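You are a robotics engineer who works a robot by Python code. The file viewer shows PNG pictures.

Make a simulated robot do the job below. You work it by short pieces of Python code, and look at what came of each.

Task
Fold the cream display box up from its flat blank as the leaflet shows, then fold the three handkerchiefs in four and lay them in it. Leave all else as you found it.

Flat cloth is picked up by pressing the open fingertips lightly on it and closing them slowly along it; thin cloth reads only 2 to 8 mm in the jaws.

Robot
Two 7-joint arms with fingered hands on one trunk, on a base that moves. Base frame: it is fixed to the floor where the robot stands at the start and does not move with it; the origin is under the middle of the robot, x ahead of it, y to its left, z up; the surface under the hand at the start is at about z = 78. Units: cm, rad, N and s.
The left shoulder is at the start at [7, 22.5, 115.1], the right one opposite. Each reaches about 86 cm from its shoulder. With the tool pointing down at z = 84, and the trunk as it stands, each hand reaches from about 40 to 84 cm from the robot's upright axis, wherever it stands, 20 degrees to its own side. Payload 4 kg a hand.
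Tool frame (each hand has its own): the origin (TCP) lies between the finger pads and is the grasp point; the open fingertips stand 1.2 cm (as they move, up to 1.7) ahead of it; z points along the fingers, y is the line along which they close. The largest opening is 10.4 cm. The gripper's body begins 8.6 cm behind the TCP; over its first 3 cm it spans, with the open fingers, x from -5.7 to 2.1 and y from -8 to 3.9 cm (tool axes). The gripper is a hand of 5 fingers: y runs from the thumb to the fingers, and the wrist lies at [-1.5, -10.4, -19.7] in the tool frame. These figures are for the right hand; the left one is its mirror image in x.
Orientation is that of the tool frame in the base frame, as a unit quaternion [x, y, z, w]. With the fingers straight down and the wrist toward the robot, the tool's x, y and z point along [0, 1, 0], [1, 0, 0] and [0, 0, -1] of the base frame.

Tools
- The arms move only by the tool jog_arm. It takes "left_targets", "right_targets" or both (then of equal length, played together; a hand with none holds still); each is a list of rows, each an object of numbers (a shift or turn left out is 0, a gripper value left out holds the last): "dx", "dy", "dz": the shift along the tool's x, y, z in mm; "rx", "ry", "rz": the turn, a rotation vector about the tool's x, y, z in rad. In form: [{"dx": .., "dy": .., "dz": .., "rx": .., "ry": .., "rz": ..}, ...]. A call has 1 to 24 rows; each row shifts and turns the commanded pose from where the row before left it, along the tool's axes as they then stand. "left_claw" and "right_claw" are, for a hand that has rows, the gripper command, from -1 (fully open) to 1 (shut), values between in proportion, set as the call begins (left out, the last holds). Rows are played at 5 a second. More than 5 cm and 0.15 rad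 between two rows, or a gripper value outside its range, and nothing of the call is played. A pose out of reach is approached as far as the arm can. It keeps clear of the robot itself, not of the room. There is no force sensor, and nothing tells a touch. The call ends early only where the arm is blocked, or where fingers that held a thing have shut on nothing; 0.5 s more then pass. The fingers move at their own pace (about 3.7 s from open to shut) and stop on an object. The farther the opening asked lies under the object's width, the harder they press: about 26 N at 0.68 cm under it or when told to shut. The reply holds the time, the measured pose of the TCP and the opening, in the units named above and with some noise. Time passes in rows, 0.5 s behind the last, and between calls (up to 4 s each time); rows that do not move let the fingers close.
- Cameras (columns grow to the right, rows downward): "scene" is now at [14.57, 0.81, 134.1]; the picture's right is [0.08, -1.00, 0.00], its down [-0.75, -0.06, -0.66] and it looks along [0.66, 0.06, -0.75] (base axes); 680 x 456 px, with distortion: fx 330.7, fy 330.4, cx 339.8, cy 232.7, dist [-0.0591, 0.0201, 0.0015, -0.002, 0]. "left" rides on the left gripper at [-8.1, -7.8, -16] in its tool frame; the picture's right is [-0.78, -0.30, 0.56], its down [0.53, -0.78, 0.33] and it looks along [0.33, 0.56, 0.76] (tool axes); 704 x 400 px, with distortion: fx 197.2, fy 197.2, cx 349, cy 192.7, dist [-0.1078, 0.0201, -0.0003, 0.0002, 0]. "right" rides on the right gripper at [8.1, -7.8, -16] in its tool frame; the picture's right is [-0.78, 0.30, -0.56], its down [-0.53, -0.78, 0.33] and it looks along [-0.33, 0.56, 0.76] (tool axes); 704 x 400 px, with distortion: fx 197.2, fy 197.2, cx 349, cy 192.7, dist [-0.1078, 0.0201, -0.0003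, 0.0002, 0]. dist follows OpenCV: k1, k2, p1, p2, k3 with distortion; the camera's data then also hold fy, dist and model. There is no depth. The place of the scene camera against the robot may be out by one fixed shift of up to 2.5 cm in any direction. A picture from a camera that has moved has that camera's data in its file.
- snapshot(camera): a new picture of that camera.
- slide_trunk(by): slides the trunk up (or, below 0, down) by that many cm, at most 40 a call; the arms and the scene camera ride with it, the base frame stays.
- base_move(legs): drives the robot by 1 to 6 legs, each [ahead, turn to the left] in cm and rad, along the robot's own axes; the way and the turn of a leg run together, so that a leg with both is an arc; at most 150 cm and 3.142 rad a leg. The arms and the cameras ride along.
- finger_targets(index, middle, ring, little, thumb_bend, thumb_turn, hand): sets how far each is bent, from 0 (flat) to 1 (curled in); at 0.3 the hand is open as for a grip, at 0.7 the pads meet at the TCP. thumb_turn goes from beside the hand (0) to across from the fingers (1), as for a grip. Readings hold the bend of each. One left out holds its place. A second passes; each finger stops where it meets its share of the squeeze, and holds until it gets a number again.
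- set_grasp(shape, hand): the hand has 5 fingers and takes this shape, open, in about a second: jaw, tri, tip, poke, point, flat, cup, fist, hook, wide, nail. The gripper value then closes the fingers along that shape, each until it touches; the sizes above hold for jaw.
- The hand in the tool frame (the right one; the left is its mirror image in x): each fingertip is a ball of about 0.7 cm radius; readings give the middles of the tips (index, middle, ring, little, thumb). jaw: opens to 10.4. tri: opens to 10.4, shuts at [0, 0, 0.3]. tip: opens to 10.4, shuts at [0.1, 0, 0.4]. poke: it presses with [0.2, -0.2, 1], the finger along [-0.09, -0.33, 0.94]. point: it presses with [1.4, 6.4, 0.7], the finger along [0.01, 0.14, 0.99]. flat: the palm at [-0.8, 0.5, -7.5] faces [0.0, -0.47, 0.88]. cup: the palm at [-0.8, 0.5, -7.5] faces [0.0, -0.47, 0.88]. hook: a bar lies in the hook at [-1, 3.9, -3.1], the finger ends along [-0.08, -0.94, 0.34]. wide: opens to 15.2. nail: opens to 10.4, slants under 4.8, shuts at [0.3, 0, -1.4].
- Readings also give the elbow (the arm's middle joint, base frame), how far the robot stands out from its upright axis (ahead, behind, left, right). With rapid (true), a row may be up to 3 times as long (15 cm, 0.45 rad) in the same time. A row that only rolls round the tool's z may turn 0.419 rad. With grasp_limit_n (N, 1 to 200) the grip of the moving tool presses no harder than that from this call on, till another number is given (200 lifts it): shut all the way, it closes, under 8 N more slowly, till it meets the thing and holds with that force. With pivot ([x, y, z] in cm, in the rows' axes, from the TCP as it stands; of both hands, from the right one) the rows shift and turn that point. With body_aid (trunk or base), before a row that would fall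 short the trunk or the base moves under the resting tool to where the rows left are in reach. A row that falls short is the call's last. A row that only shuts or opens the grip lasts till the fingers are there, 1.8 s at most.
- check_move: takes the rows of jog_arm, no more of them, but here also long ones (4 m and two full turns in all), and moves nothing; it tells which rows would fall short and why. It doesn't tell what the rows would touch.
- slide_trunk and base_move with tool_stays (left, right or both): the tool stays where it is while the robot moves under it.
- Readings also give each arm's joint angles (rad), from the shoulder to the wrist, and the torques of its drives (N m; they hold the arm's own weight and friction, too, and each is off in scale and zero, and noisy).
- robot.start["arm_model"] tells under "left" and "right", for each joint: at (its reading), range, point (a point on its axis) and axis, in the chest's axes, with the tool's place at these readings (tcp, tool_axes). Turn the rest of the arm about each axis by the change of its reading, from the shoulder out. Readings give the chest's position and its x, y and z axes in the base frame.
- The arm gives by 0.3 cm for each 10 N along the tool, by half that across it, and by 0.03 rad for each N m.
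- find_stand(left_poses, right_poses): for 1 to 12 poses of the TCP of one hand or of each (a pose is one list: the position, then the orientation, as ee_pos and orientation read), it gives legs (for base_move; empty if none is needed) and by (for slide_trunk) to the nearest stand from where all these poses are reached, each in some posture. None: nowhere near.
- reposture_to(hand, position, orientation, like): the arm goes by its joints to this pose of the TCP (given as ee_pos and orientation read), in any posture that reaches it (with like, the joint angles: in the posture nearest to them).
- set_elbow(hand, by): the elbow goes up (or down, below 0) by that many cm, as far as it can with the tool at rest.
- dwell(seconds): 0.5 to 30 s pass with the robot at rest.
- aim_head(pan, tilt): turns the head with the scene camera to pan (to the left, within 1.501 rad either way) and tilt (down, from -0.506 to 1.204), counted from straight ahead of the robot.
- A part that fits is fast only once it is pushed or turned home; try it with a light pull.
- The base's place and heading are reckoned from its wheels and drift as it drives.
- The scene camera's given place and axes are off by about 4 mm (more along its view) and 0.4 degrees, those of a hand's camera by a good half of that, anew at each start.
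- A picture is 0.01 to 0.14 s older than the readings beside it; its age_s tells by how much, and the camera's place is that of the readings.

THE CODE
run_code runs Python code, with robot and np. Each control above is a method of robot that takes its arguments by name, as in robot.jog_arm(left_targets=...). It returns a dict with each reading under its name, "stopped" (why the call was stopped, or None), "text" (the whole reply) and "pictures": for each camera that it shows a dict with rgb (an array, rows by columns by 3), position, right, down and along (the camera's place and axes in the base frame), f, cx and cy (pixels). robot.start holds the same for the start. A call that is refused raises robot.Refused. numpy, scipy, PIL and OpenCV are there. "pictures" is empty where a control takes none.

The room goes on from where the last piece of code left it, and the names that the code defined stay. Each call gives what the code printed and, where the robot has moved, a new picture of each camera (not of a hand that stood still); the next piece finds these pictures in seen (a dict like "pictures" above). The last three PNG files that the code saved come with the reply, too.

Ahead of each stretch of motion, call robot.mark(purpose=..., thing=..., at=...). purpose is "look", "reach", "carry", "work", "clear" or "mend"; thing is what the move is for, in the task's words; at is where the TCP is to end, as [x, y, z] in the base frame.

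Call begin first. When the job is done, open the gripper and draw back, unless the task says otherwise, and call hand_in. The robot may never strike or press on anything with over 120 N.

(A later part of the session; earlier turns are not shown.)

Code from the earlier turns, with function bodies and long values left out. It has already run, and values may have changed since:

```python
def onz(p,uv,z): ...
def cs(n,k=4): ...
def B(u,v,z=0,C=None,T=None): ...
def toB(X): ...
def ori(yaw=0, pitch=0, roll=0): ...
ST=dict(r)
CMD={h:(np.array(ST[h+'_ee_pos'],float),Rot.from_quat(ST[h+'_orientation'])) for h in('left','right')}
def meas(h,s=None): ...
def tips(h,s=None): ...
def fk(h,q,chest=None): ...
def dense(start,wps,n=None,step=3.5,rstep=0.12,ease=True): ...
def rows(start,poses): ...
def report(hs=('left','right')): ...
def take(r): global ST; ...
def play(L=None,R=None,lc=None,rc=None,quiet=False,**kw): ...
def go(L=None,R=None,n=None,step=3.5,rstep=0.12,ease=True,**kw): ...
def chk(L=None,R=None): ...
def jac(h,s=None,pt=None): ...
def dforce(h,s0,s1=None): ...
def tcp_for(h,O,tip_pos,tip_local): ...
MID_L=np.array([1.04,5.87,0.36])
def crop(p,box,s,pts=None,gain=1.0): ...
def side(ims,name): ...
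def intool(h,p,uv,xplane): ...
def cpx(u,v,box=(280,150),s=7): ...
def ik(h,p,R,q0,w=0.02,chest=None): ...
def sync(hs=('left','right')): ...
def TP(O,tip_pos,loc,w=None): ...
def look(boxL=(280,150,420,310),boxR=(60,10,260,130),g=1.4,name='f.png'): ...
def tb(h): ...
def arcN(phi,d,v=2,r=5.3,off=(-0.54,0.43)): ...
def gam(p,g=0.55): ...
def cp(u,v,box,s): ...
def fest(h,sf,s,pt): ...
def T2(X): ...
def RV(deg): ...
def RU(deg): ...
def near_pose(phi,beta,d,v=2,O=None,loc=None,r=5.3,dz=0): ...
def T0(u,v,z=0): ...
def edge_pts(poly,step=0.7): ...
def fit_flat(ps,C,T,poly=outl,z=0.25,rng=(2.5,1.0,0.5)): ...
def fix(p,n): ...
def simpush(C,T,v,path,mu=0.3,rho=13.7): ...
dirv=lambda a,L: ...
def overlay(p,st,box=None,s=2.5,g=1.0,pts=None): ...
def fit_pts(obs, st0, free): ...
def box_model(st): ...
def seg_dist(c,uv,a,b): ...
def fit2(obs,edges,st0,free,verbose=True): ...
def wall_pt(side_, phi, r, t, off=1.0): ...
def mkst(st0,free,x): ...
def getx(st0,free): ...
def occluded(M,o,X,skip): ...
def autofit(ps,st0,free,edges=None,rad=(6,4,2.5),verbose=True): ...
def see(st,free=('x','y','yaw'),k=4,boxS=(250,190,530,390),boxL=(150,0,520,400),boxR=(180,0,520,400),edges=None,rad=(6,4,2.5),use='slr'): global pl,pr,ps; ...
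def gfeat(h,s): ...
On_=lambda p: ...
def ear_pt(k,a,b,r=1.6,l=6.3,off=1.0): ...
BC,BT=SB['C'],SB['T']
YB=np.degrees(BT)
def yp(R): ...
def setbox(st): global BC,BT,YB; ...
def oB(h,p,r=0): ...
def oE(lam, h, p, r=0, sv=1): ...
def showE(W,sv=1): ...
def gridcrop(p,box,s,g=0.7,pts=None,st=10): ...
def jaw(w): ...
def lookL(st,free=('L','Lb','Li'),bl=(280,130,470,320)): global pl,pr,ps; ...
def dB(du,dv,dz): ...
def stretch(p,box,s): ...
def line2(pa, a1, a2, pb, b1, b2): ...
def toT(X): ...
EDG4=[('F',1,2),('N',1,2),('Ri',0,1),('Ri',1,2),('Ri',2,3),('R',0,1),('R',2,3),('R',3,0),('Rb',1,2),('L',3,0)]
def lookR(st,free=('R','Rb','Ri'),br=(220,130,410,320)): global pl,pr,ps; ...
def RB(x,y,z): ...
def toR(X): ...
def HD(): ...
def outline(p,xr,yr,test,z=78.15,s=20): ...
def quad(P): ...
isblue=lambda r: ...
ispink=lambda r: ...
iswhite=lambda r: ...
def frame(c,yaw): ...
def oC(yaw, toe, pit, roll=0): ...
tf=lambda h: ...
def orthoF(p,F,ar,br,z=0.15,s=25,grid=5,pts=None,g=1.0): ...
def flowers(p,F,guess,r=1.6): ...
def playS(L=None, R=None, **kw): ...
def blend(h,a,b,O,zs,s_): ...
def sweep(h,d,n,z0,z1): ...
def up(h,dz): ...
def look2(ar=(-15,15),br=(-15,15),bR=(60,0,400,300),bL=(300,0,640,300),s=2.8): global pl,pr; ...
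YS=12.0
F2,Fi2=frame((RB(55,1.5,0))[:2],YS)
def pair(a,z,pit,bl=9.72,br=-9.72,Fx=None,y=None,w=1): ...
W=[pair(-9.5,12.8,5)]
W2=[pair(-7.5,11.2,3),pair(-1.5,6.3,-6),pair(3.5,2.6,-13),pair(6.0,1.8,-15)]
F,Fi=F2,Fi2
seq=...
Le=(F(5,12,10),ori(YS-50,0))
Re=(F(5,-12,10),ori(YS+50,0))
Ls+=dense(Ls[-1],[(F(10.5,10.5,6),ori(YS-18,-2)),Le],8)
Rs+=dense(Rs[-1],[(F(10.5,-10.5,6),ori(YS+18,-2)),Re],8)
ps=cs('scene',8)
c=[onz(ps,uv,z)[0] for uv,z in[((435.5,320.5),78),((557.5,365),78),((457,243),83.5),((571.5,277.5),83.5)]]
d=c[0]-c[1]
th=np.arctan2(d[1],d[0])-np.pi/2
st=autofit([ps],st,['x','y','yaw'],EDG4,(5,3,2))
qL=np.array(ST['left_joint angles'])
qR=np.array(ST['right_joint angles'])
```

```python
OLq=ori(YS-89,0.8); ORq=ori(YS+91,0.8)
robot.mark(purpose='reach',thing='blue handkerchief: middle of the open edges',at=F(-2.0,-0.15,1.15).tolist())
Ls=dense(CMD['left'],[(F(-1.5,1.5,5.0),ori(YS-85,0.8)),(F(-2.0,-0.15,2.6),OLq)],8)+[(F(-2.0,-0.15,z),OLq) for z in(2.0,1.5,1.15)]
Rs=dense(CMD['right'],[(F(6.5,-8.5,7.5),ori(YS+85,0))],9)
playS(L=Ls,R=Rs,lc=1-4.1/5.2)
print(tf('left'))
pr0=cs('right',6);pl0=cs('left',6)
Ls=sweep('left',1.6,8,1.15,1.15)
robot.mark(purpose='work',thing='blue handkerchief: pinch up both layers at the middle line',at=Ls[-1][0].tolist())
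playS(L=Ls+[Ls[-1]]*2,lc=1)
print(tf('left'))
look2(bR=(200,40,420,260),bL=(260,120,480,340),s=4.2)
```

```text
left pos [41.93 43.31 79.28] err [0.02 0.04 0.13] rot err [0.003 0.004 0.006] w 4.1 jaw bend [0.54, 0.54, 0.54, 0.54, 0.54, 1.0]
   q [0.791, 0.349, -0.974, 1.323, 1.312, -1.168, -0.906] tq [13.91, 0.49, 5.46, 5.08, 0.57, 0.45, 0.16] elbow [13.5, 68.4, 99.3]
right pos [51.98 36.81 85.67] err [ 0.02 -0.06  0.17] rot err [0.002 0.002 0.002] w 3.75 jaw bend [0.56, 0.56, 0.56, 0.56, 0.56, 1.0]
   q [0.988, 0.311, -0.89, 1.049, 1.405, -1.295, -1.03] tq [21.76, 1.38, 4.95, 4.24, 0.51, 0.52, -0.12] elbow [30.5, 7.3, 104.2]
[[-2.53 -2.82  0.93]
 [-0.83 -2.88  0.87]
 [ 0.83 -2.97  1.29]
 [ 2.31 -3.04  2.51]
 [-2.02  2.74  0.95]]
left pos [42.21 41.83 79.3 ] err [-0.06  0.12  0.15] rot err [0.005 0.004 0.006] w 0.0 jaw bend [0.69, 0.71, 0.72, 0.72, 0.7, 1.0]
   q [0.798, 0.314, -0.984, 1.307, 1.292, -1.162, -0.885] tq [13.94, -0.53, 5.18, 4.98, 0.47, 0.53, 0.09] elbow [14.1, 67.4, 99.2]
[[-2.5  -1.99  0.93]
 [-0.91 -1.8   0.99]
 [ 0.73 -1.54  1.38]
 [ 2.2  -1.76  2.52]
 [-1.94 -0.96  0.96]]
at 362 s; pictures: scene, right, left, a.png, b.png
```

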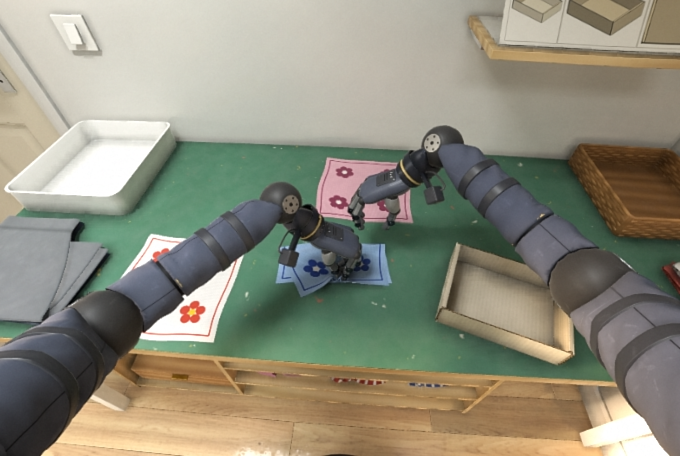

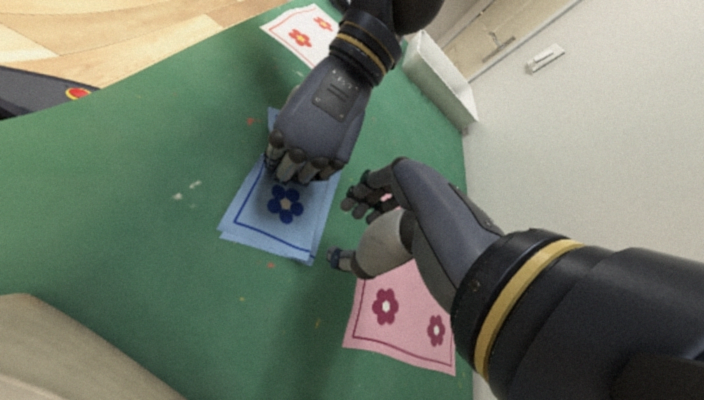

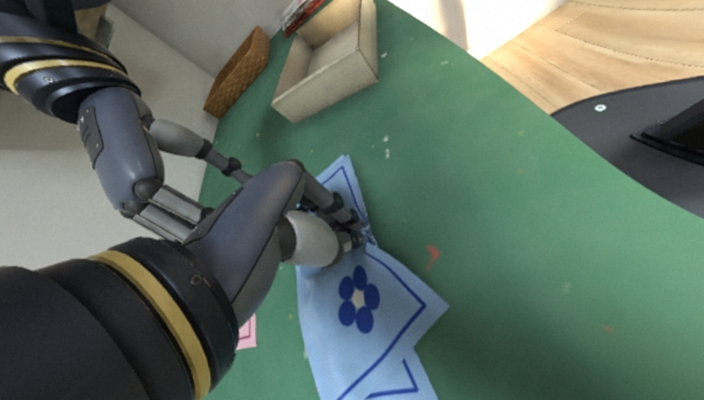

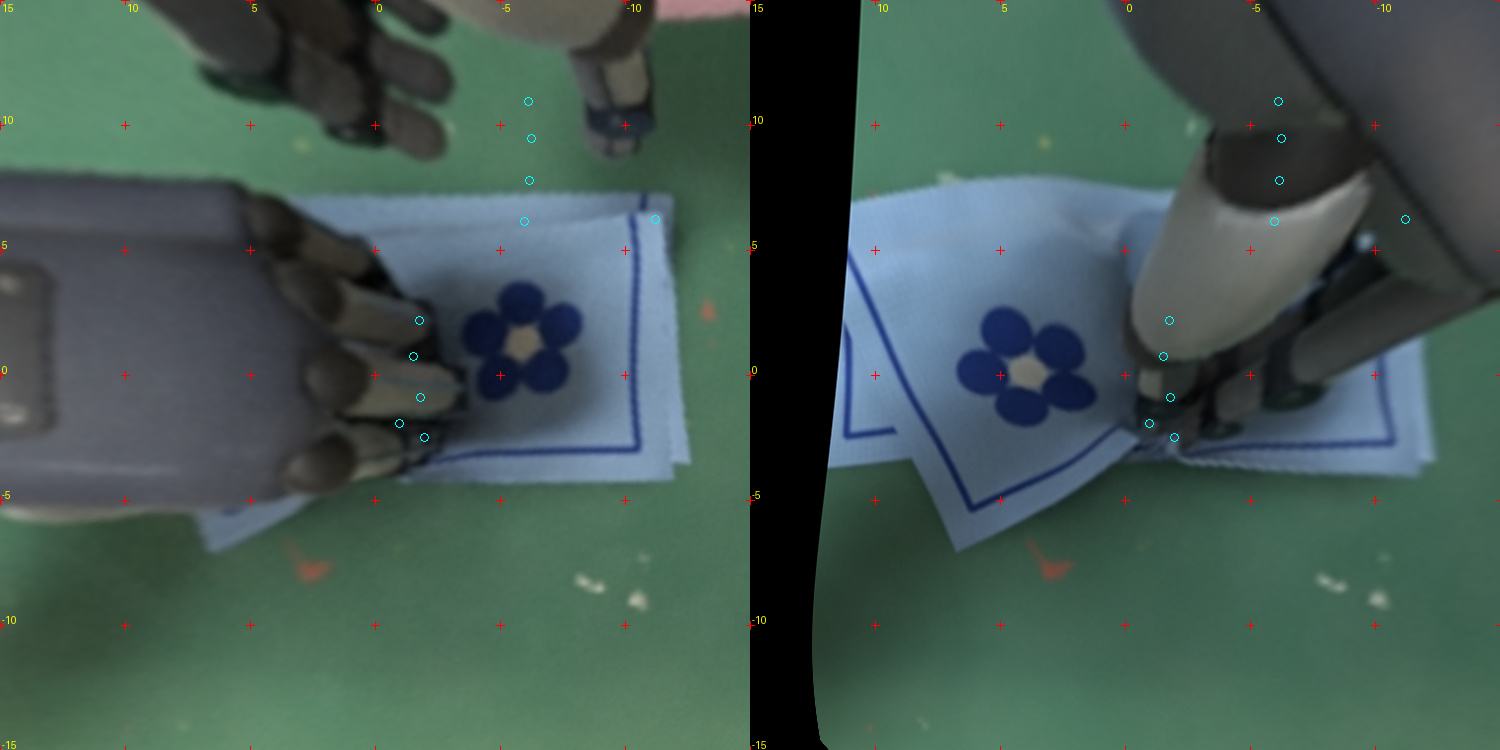

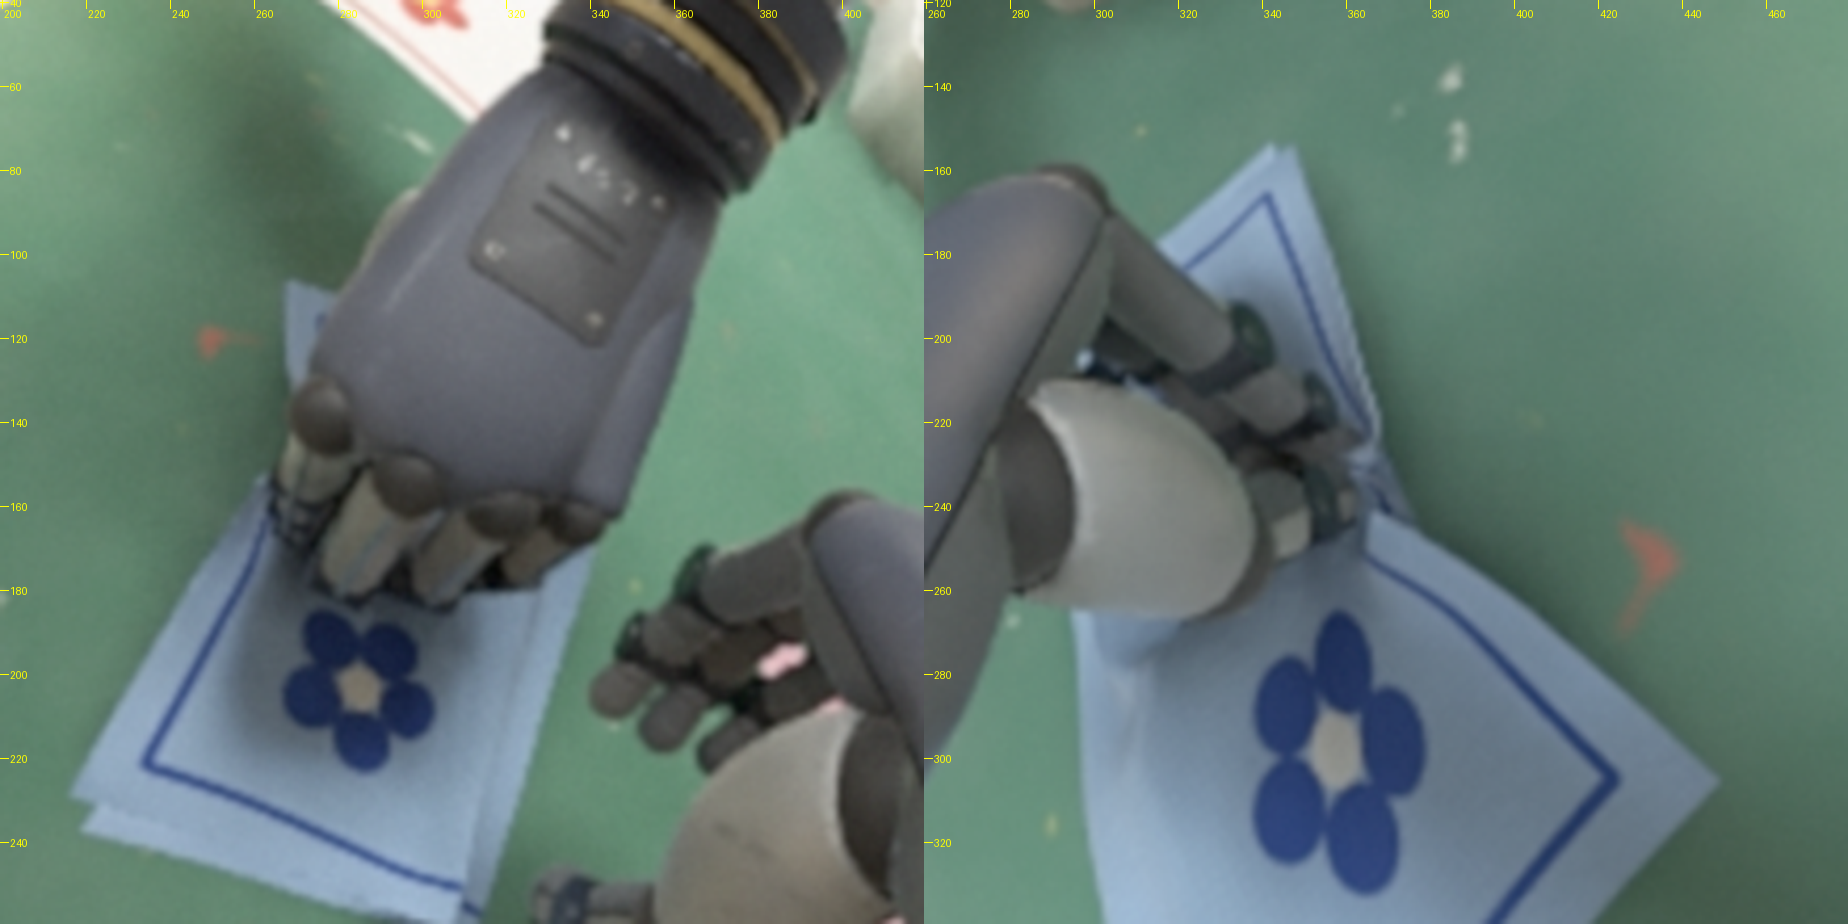

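```python
Ls=sweep('left',-1.7,8,1.1,1.08)
robot.mark(purpose='mend',thing='blue handkerchief: smooth the top layer back',at=Ls[-1][0].tolist())
Rs=dense(CMD['right'],[(F(1.5,-12.0,6.0),ori(YS+90,0.8))],8)
playS(L=Ls,R=Rs,lc=1-4.7/5.2)
print(tf('left'))
look2(bR=(200,40,420,300),bL=(260,120,480,380),s=3.8)
```

```text
left pos [41.89 43.38 79.25] err [-0.    0.01  0.17] rot err [0.001 0.004 0.008] w 3.02 jaw bend [0.57, 0.59, 0.6, 0.6, 0.6, 1.0]
   q [0.787, 0.351, -0.97, 1.325, 1.312, -1.169, -0.909] tq [14.69, 0.9, 5.5, 4.97, 0.49, 0.25, 0.13] elbow [13.4, 68.4, 99.2]
right pos [47.85 32.4  84.13] err [ 0.05 -0.01  0.13] rot err [ 0.002 -0.001 -0.005] w 3.75 jaw bend [0.56, 0.56, 0.56, 0.56, 0.56, 1.0]
   q [0.86, 0.463, -0.862, 1.283, 1.443, -1.318, -1.058] tq [20.42, 2.18, 5.41, 3.43, 0.62, 0.38, -0.21] elbow [28.0, 1.9, 102.0]
[[-2.56 -2.45  0.89]
 [-0.86 -2.16  0.84]
 [ 0.89 -1.9   1.28]
 [ 2.36 -2.16  2.47]
 [-2.08  1.72  1.08]]
at 364 s; pictures: scene, right, left, a.png, b.png
```

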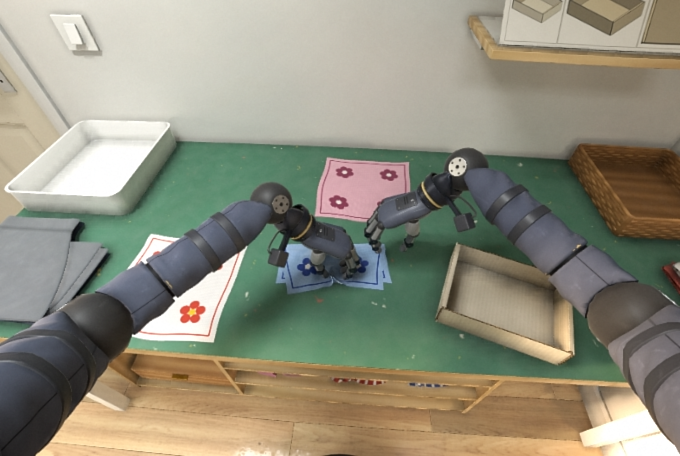

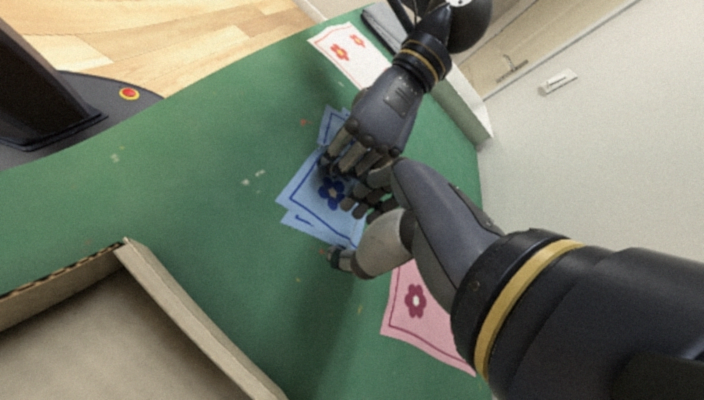

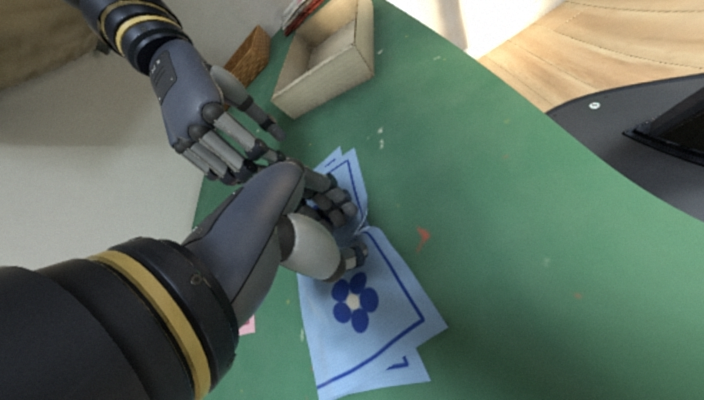

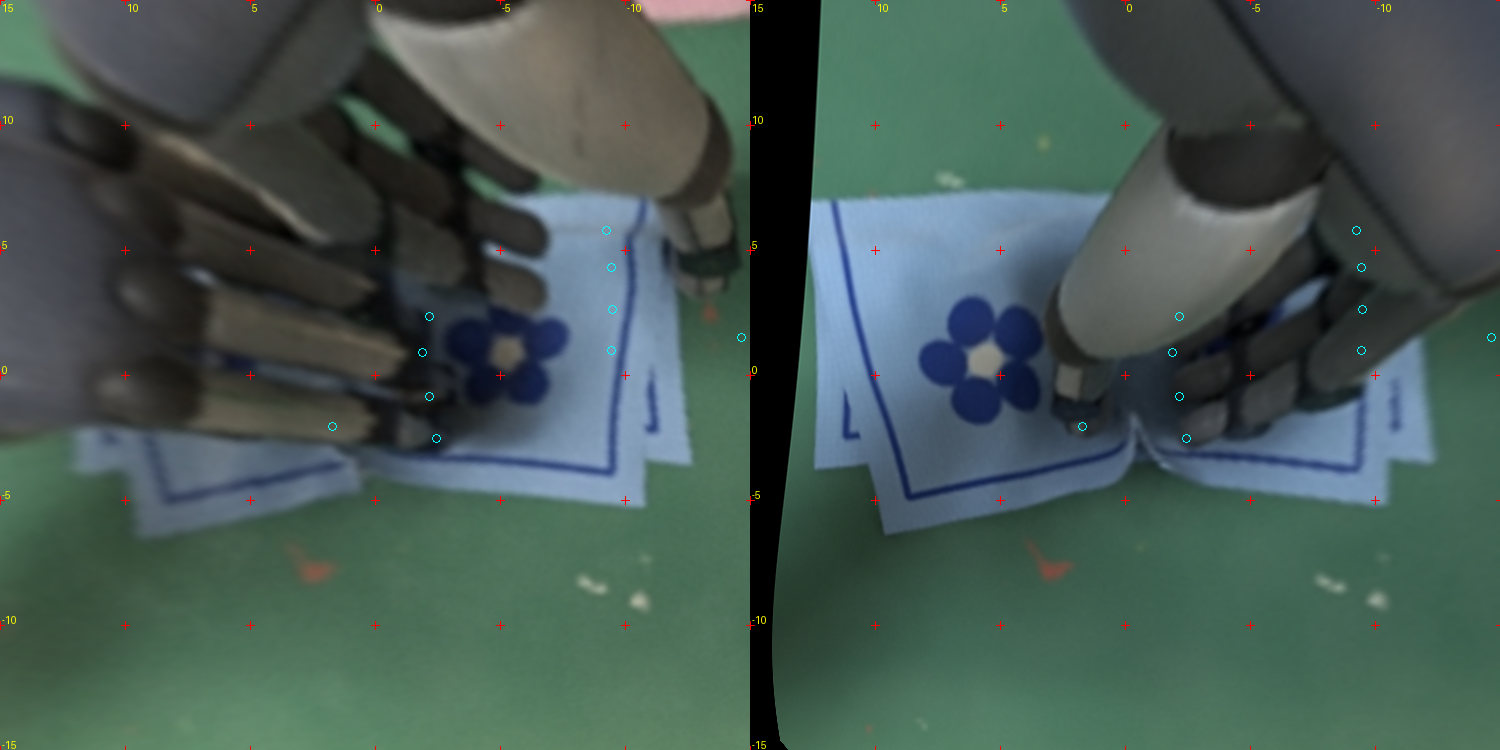

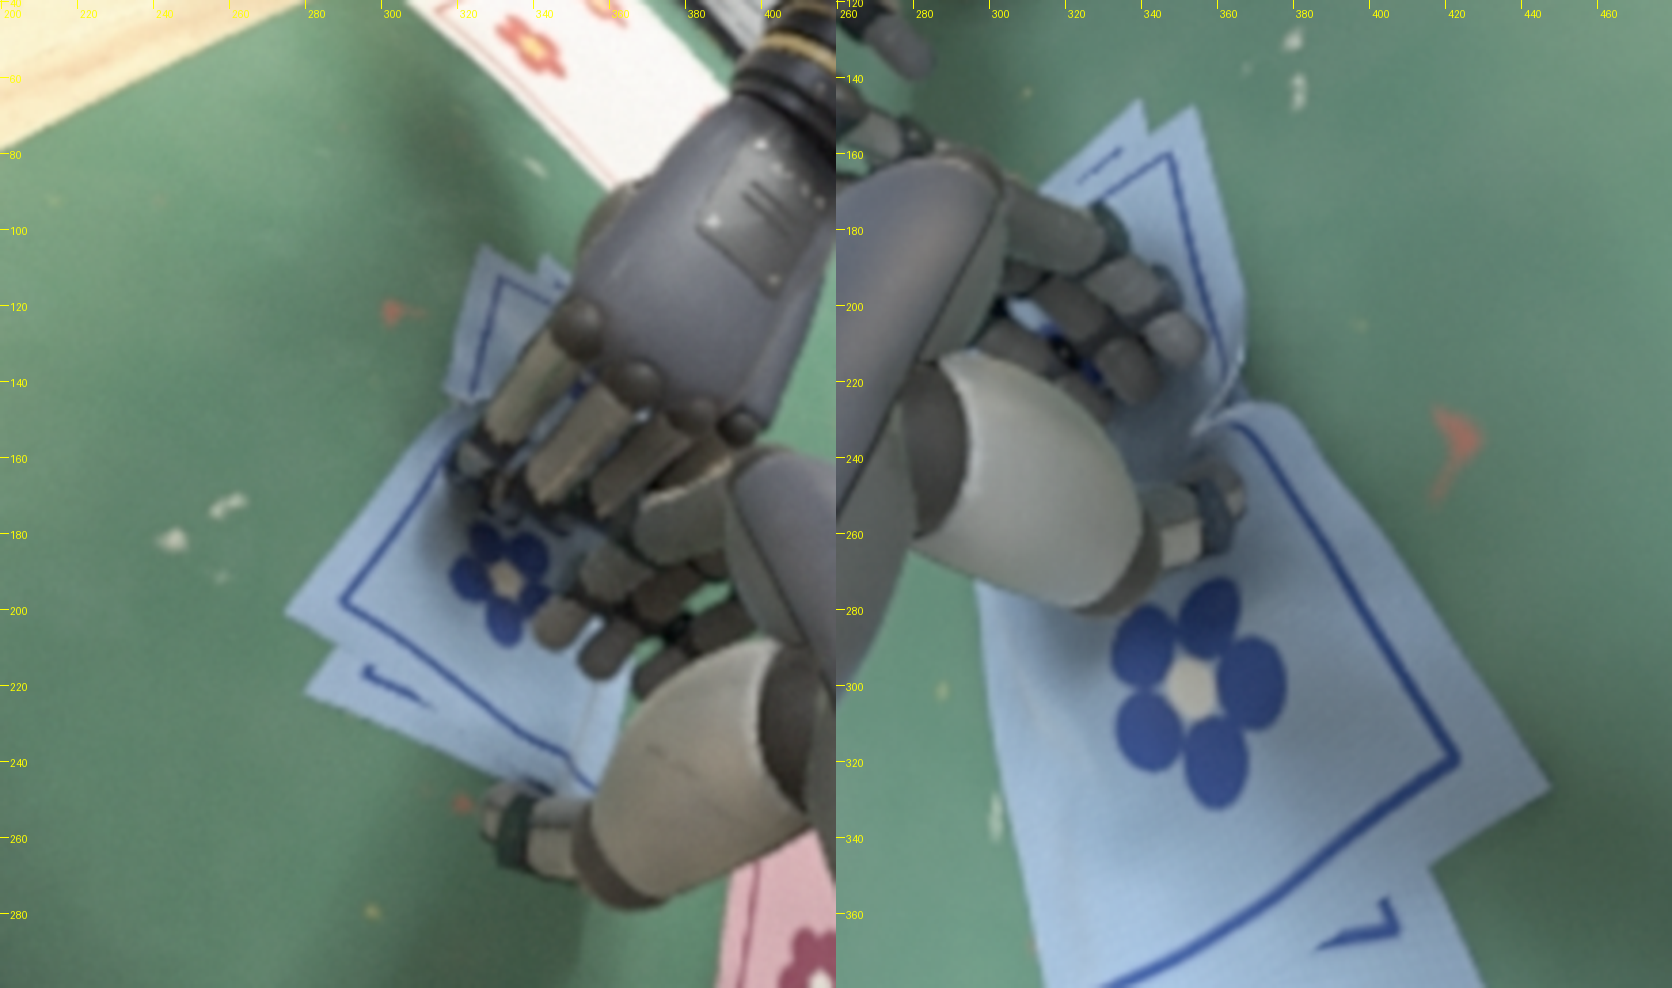

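```python
p,O=CMD['left']
Ls=dense(CMD['left'],[(F(-1.7,0.3,1.1),O)],7,ease=False)
Rs=dense(CMD['right'],[(F(1.5,-14.0,6.0),ori(YS+90,0.8))],4)
playS(L=Ls,R=Rs,lc=1-8.2/5.2)
print(tf('left'))
look2(bR=(200,40,420,300),bL=(260,120,480,380),s=3.8)
```

```text
left pos [42.07 43.82 79.28] err [-0.04  0.05  0.18] rot err [ 0.003  0.004 -0.003] w 5.02 jaw bend [0.52, 0.47, 0.51, 0.51, 0.51, 1.0]
   q [0.792, 0.353, -0.967, 1.314, 1.321, -1.176, -0.929] tq [13.67, -0.14, 5.46, 4.4, 0.66, 0.5, 0.1] elbow [13.5, 68.5, 99.3]
right pos [48.28 30.45 84.16] err [ 0.06 -0.    0.16] rot err [ 0.002 -0.001 -0.005] w 3.75 jaw bend [0.56, 0.56, 0.56, 0.56, 0.56, 1.0]
   q [0.853, 0.497, -0.845, 1.285, 1.464, -1.333, -1.091] tq [20.37, 3.09, 5.62, 3.76, 0.57, 0.43, -0.2] elbow [27.7, 0.8, 102.1]
[[-2.3  -2.75  0.92]
 [-0.64 -3.34  0.92]
 [ 1.17 -2.88  1.35]
 [ 2.52 -3.01  2.39]
 [-1.73  3.14  0.93]]
at 367 s; pictures: scene, right, left, a.png, b.png
```

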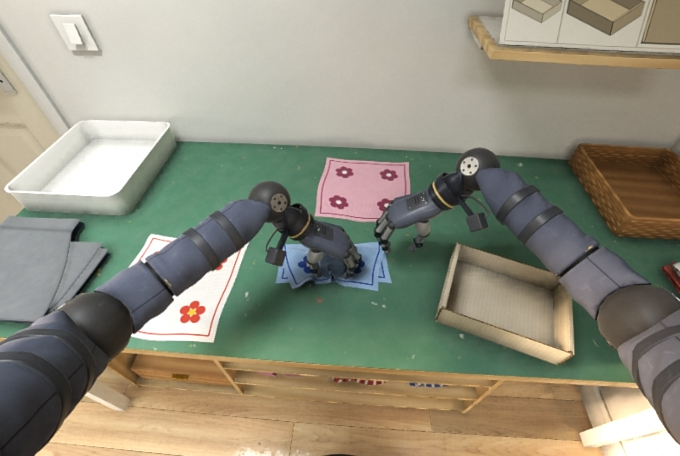

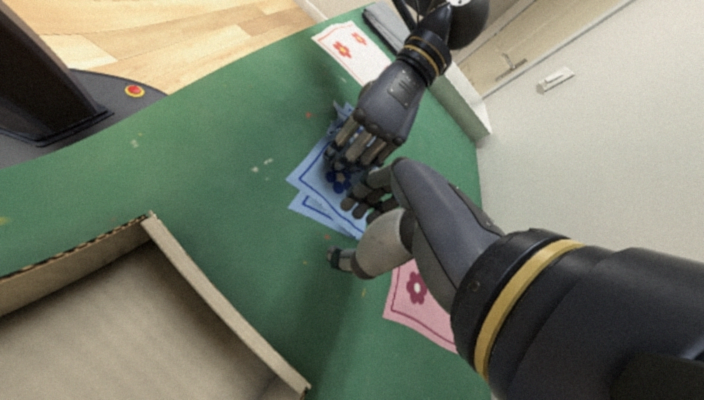

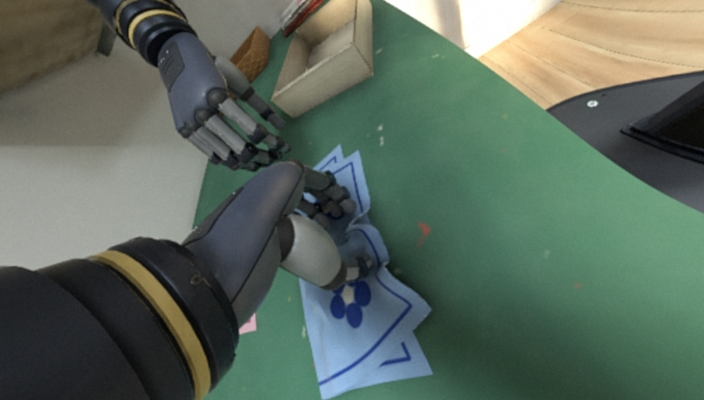

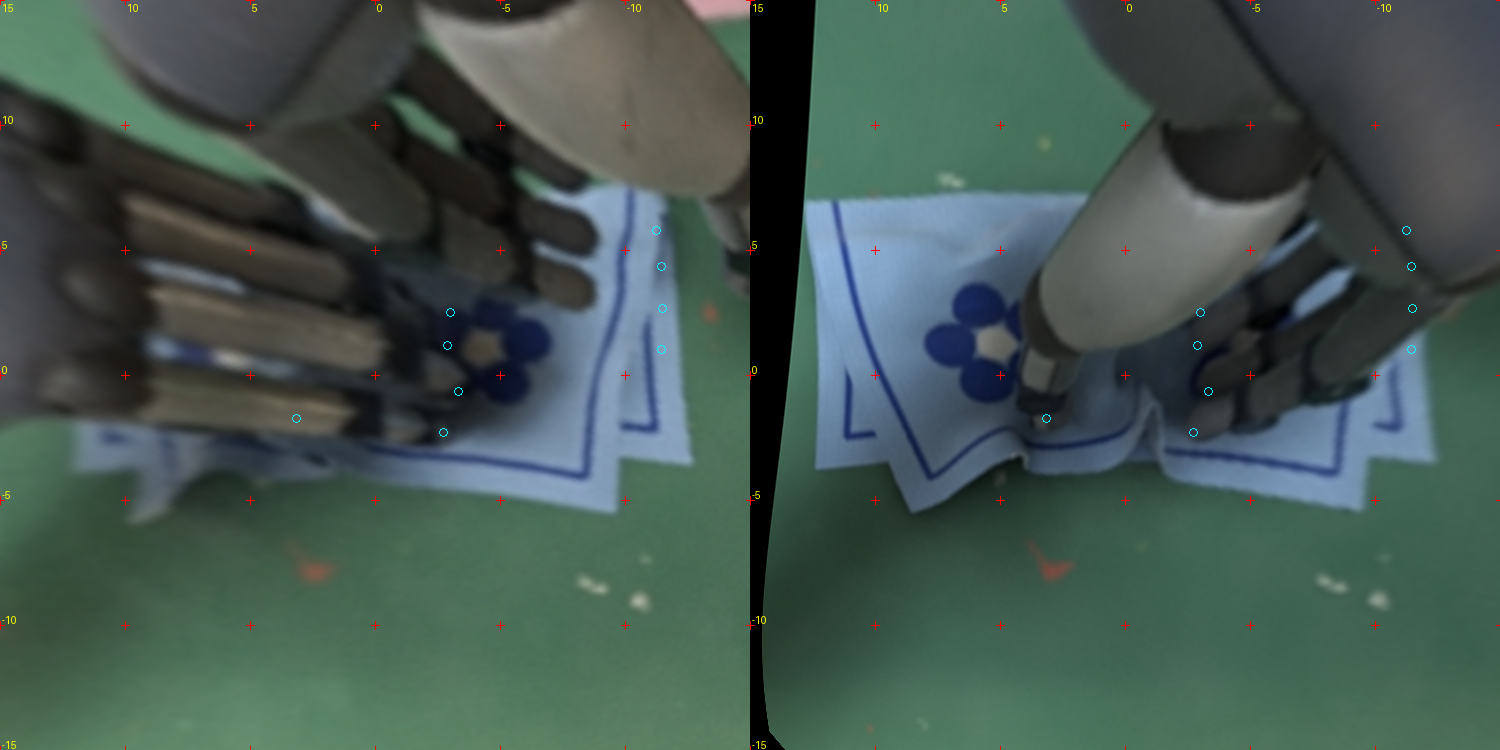

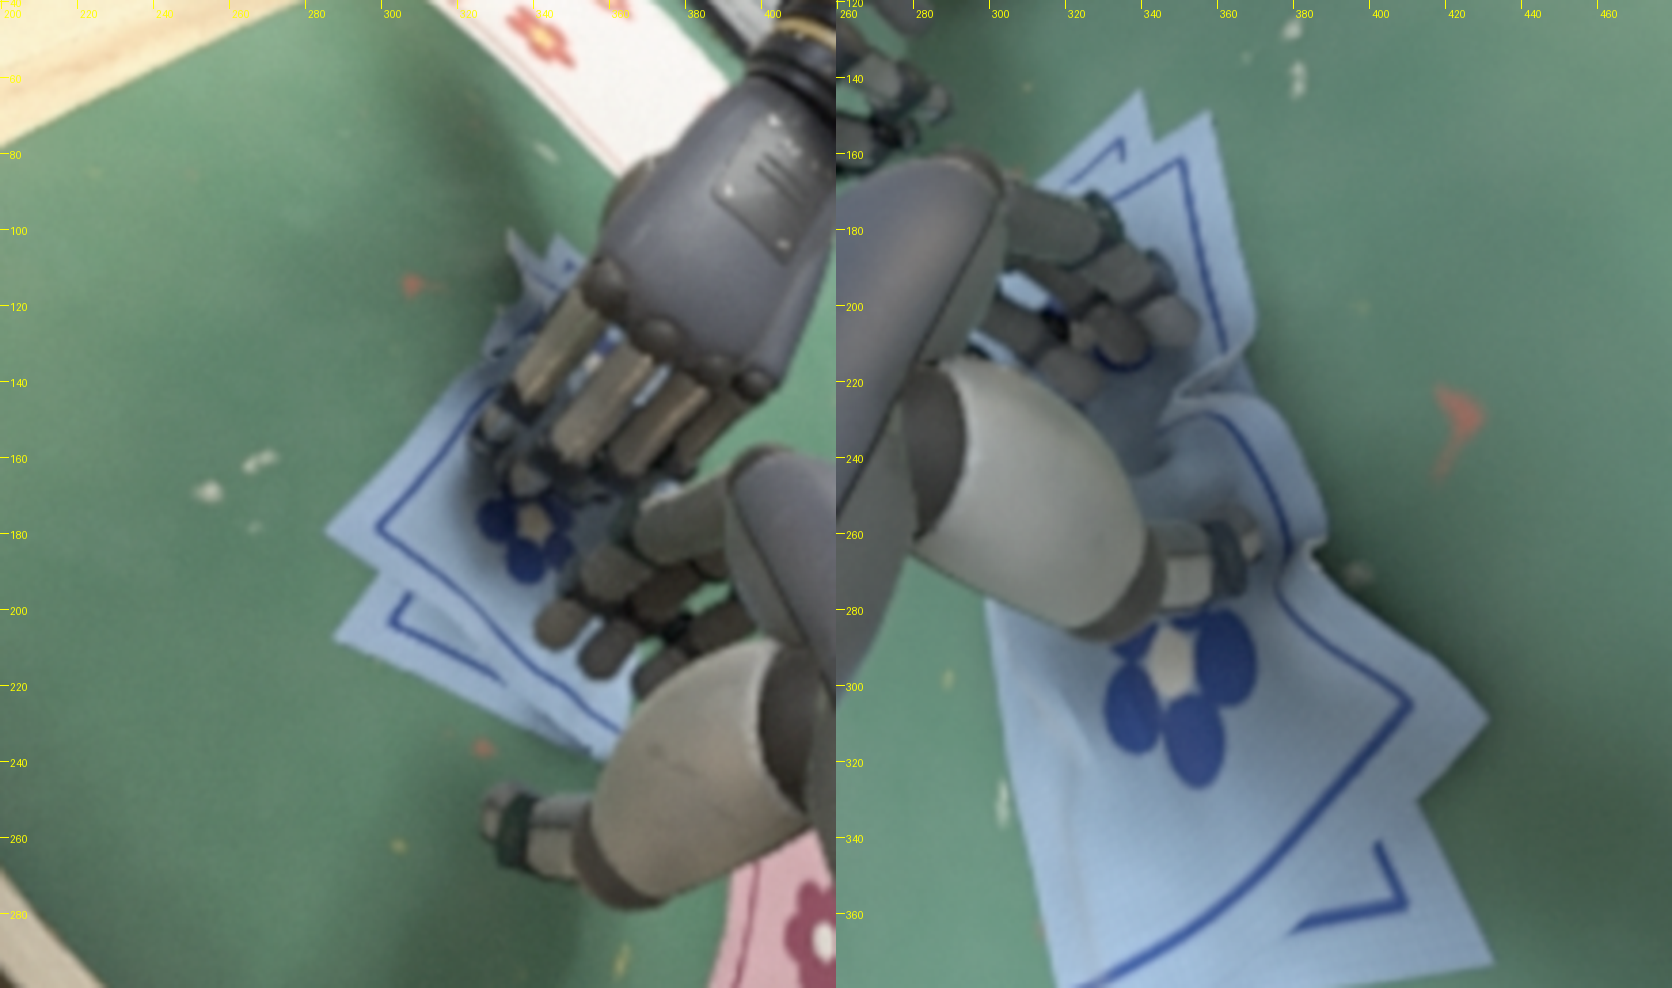

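```python
MID_R=MID_L*[-1,1,1]
OLs=ori(YS-92,-3); ORs=ori(YS+92,-3)
l0=lambda z:TP(OLs,F(-1.9,6.6,z),MID_L); r0=lambda z:TP(ORs,F(-2.0,-6.6,z),MID_R)
l1=TP(OLs,F(-0.4,10.2,0.66),MID_L); r1=TP(ORs,F(-0.35,-9.9,0.66),MID_R)
robot.mark(purpose='mend',thing='blue handkerchief: stroke the top layer smooth',at=l1[0].tolist())
p,O=CMD['left']
Ls=dense(CMD['left'],[(p+[0,0,2.8],O,2.5),l0(3.6)],9)+[l0(2.4),l0(1.4),l0(0.85),l0(0.66)]
Rs=dense(CMD['right'],[r0(3.6)],9)+[r0(2.4),r0(1.4),r0(0.85),r0(0.66)]
playS(L=Ls,R=Rs,lc=-1,rc=-1,quiet=True)
print(tf('left'),tf('right'))
playS(L=dense(CMD['left'],[l1],6),R=dense(CMD['right'],[r1],6))
print(tf('left'),tf('right'))
look2(bR=(200,40,460,340),bL=(260,40,520,340),s=3.3)
ps=cs('scene',6); orthoF(ps,F,(-15,15),(-20,20),s=25).save('c.png')
```

```text
[[-3.59  6.65  1.01]
 [-1.89  6.68  0.85]
 [-0.21  6.4   1.29]
 [ 1.27  6.57  3.2 ]
 [-2.63 18.49  1.71]] [[ -3.54  -6.68   1.02]
 [ -1.87  -6.61   0.91]
 [ -0.25  -6.55   1.27]
 [  1.32  -6.46   3.27]
 [ -2.56 -18.49   1.66]]
left pos [39.23 59.24 79.54] err [-0.06 -0.06  0.21] rot err [-0.006  0.001 -0.   ] w 9.56 jaw bend [0.31, 0.29, 0.3, 0.31, 0.35, 0.97]
   q [0.773, 0.62, -0.88, 1.321, 1.491, -1.304, -1.203] tq [13.53, 5.53, 5.68, 2.86, -0.17, 0.1, 0.07] elbow [8.9, 75.8, 101.6]
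right pos [45.96 28.17 79.52] err [0.   0.02 0.19] rot err [ 0.006 -0.003 -0.001] w 9.67 jaw bend [0.31, 0.3, 0.3, 0.3, 0.34, 0.97]
   q [0.784, 0.545, -0.899, 1.33, 1.429, -1.286, -1.131] tq [17.53, 5.59, 5.07, 3.27, 0.04, 0.37, -0.09] elbow [26.1, -1.0, 100.9]
[[-2.12 10.2   1.01]
 [-0.34  9.94  0.82]
 [ 1.25  9.94  1.29]
 [ 2.73 10.1   3.2 ]
 [-1.11 22.04  1.69]] [[ -1.93  -9.95   0.98]
 [ -0.27  -9.87   0.87]
 [  1.35  -9.81   1.24]
 [  2.92  -9.72   3.23]
 [ -0.96 -21.8    1.68]]
at 373 s; pictures: scene, right, left, a.png, b.png, c.png
```

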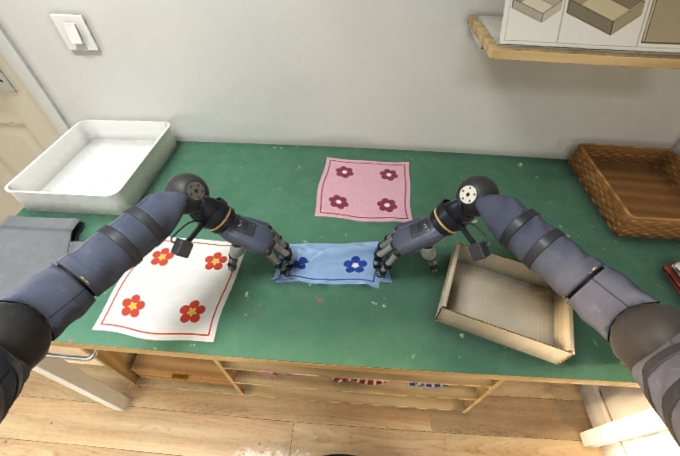

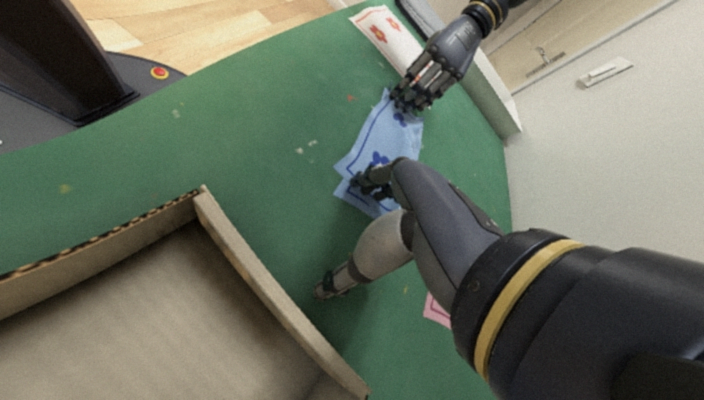

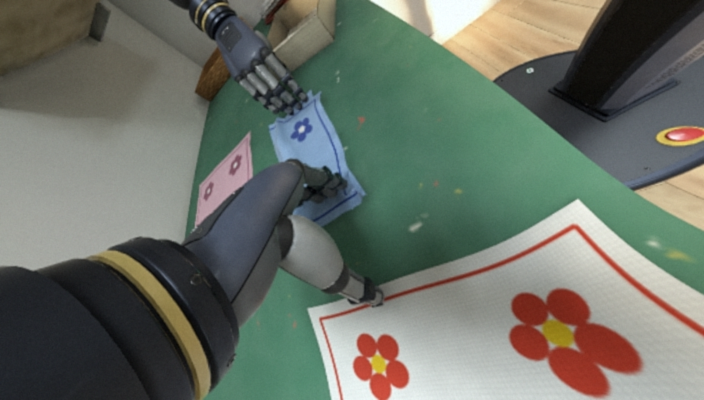

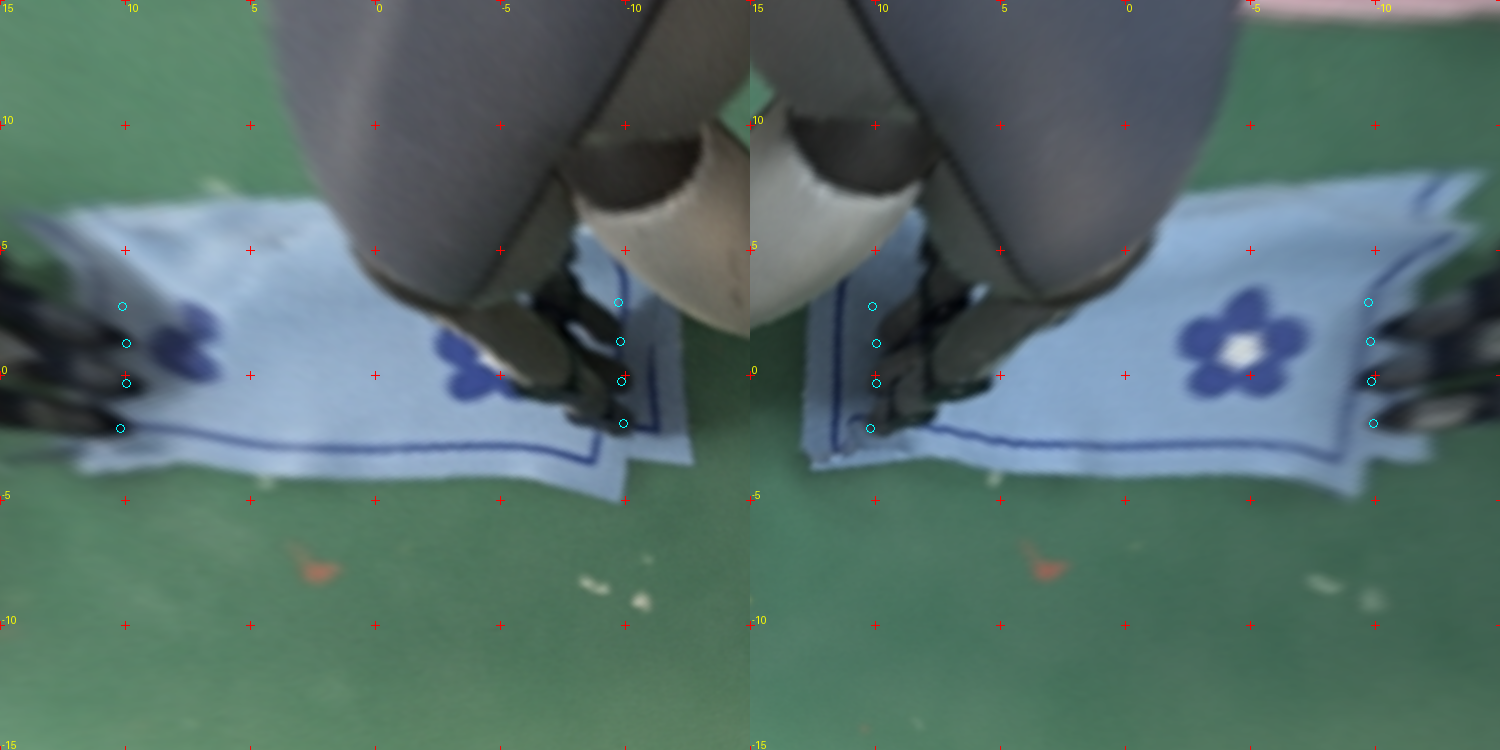

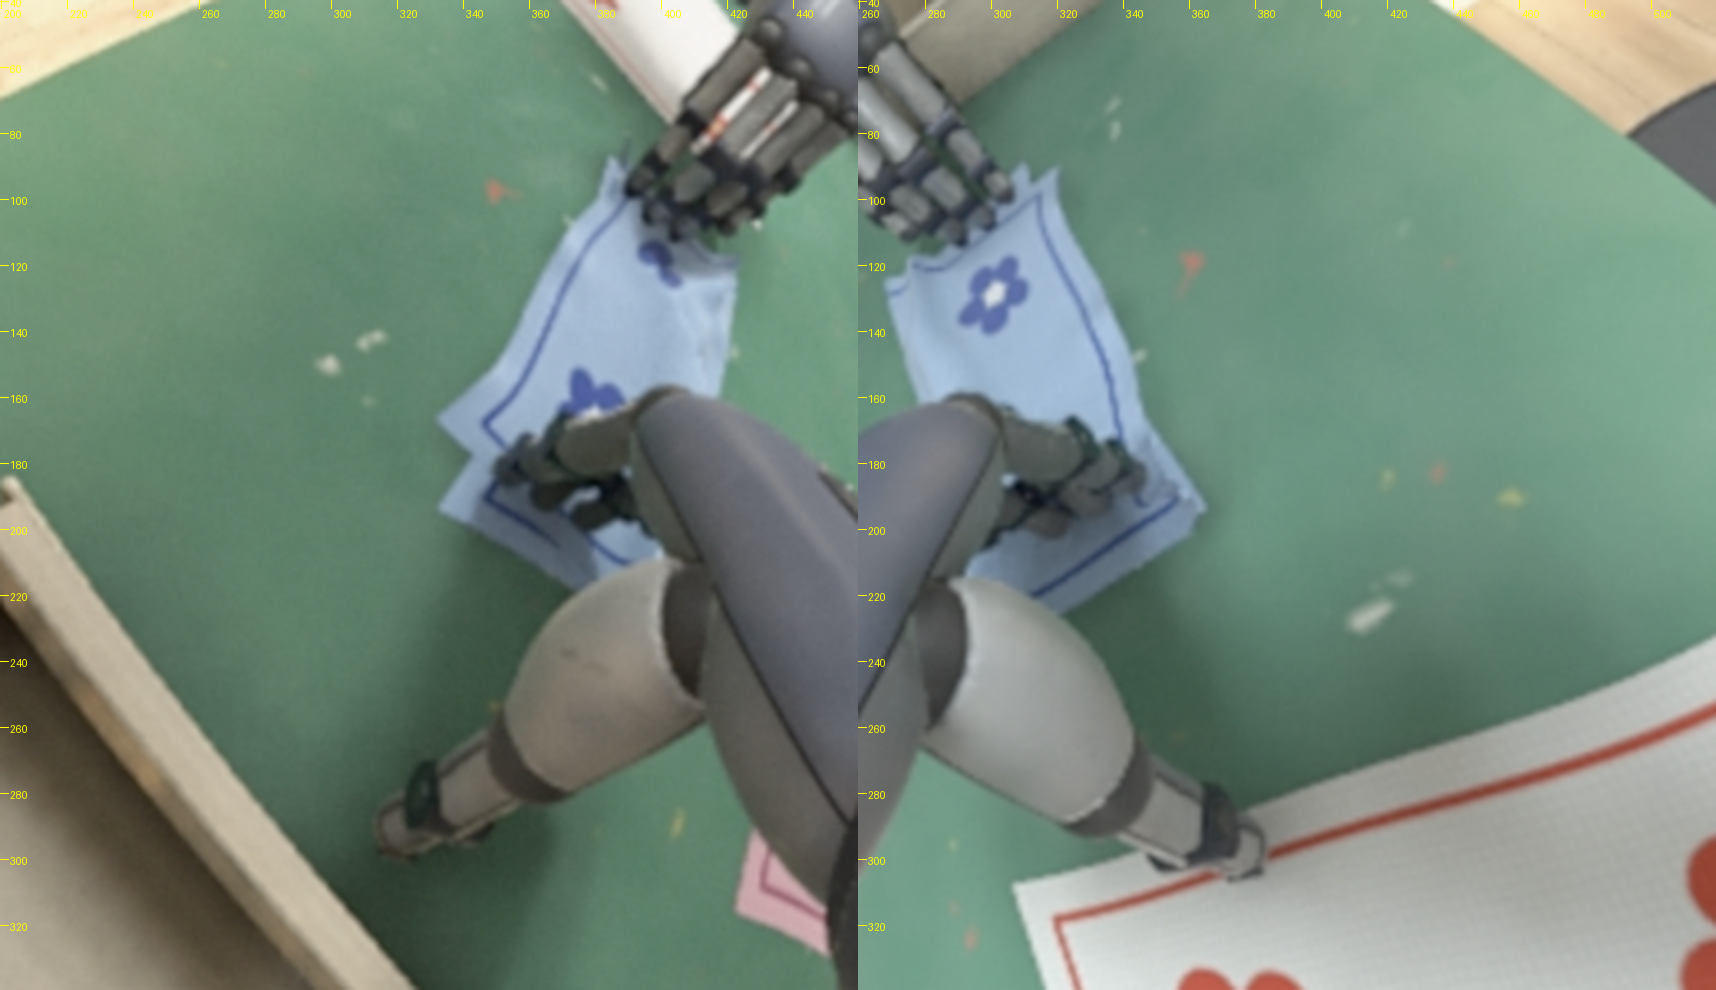

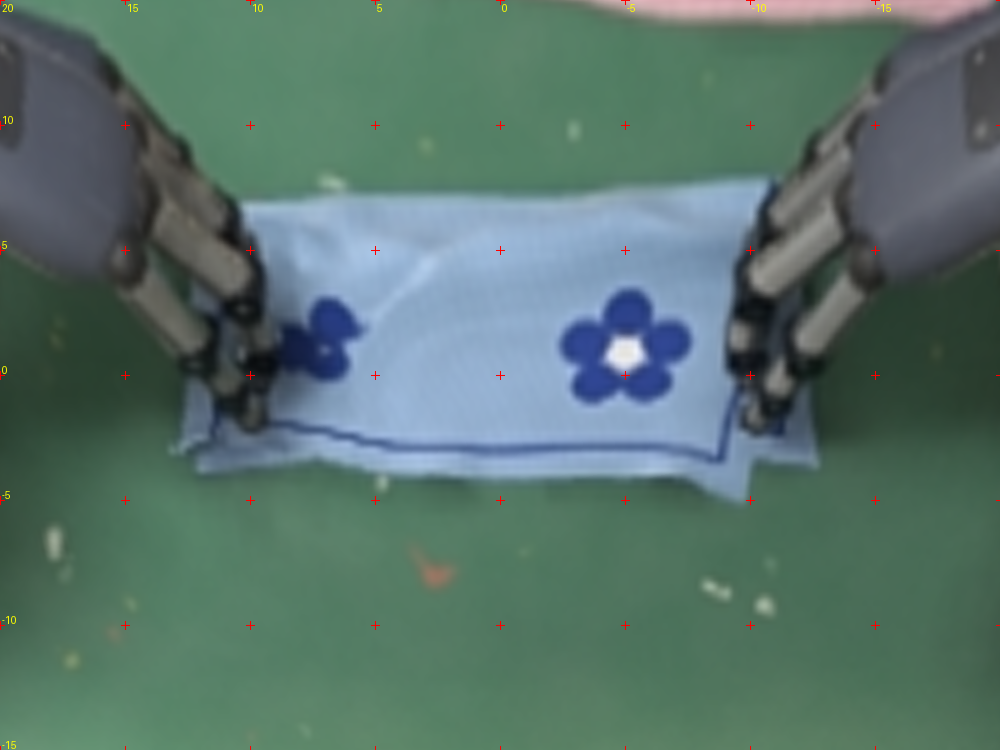

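```python
robot.mark(purpose='mend',thing='blue handkerchief: lift off to place the next stroke',at=(CMD['right'][0]+[0,0,4]).tolist())
Le=TP(ori(YS-88,-3),F(-0.5,13.5,6.0),MID_L); Re=TP(ORs,F(-1.2,-9.5,5.5),MID_R)
playS(L=dense(CMD['left'],[up('left',2),Le],5),R=dense(CMD['right'],[up('right',2),Re],5),quiet=True)
look2(bR=(280,90,460,270),bL=(250,60,430,240),s=5)
ps=cs('scene',10); orthoF(ps,F,(-10,12),(-17,17),s=40).save('c.png')
```

```text
at 376 s; pictures: scene, right, left, a.png, b.png, c.png
```

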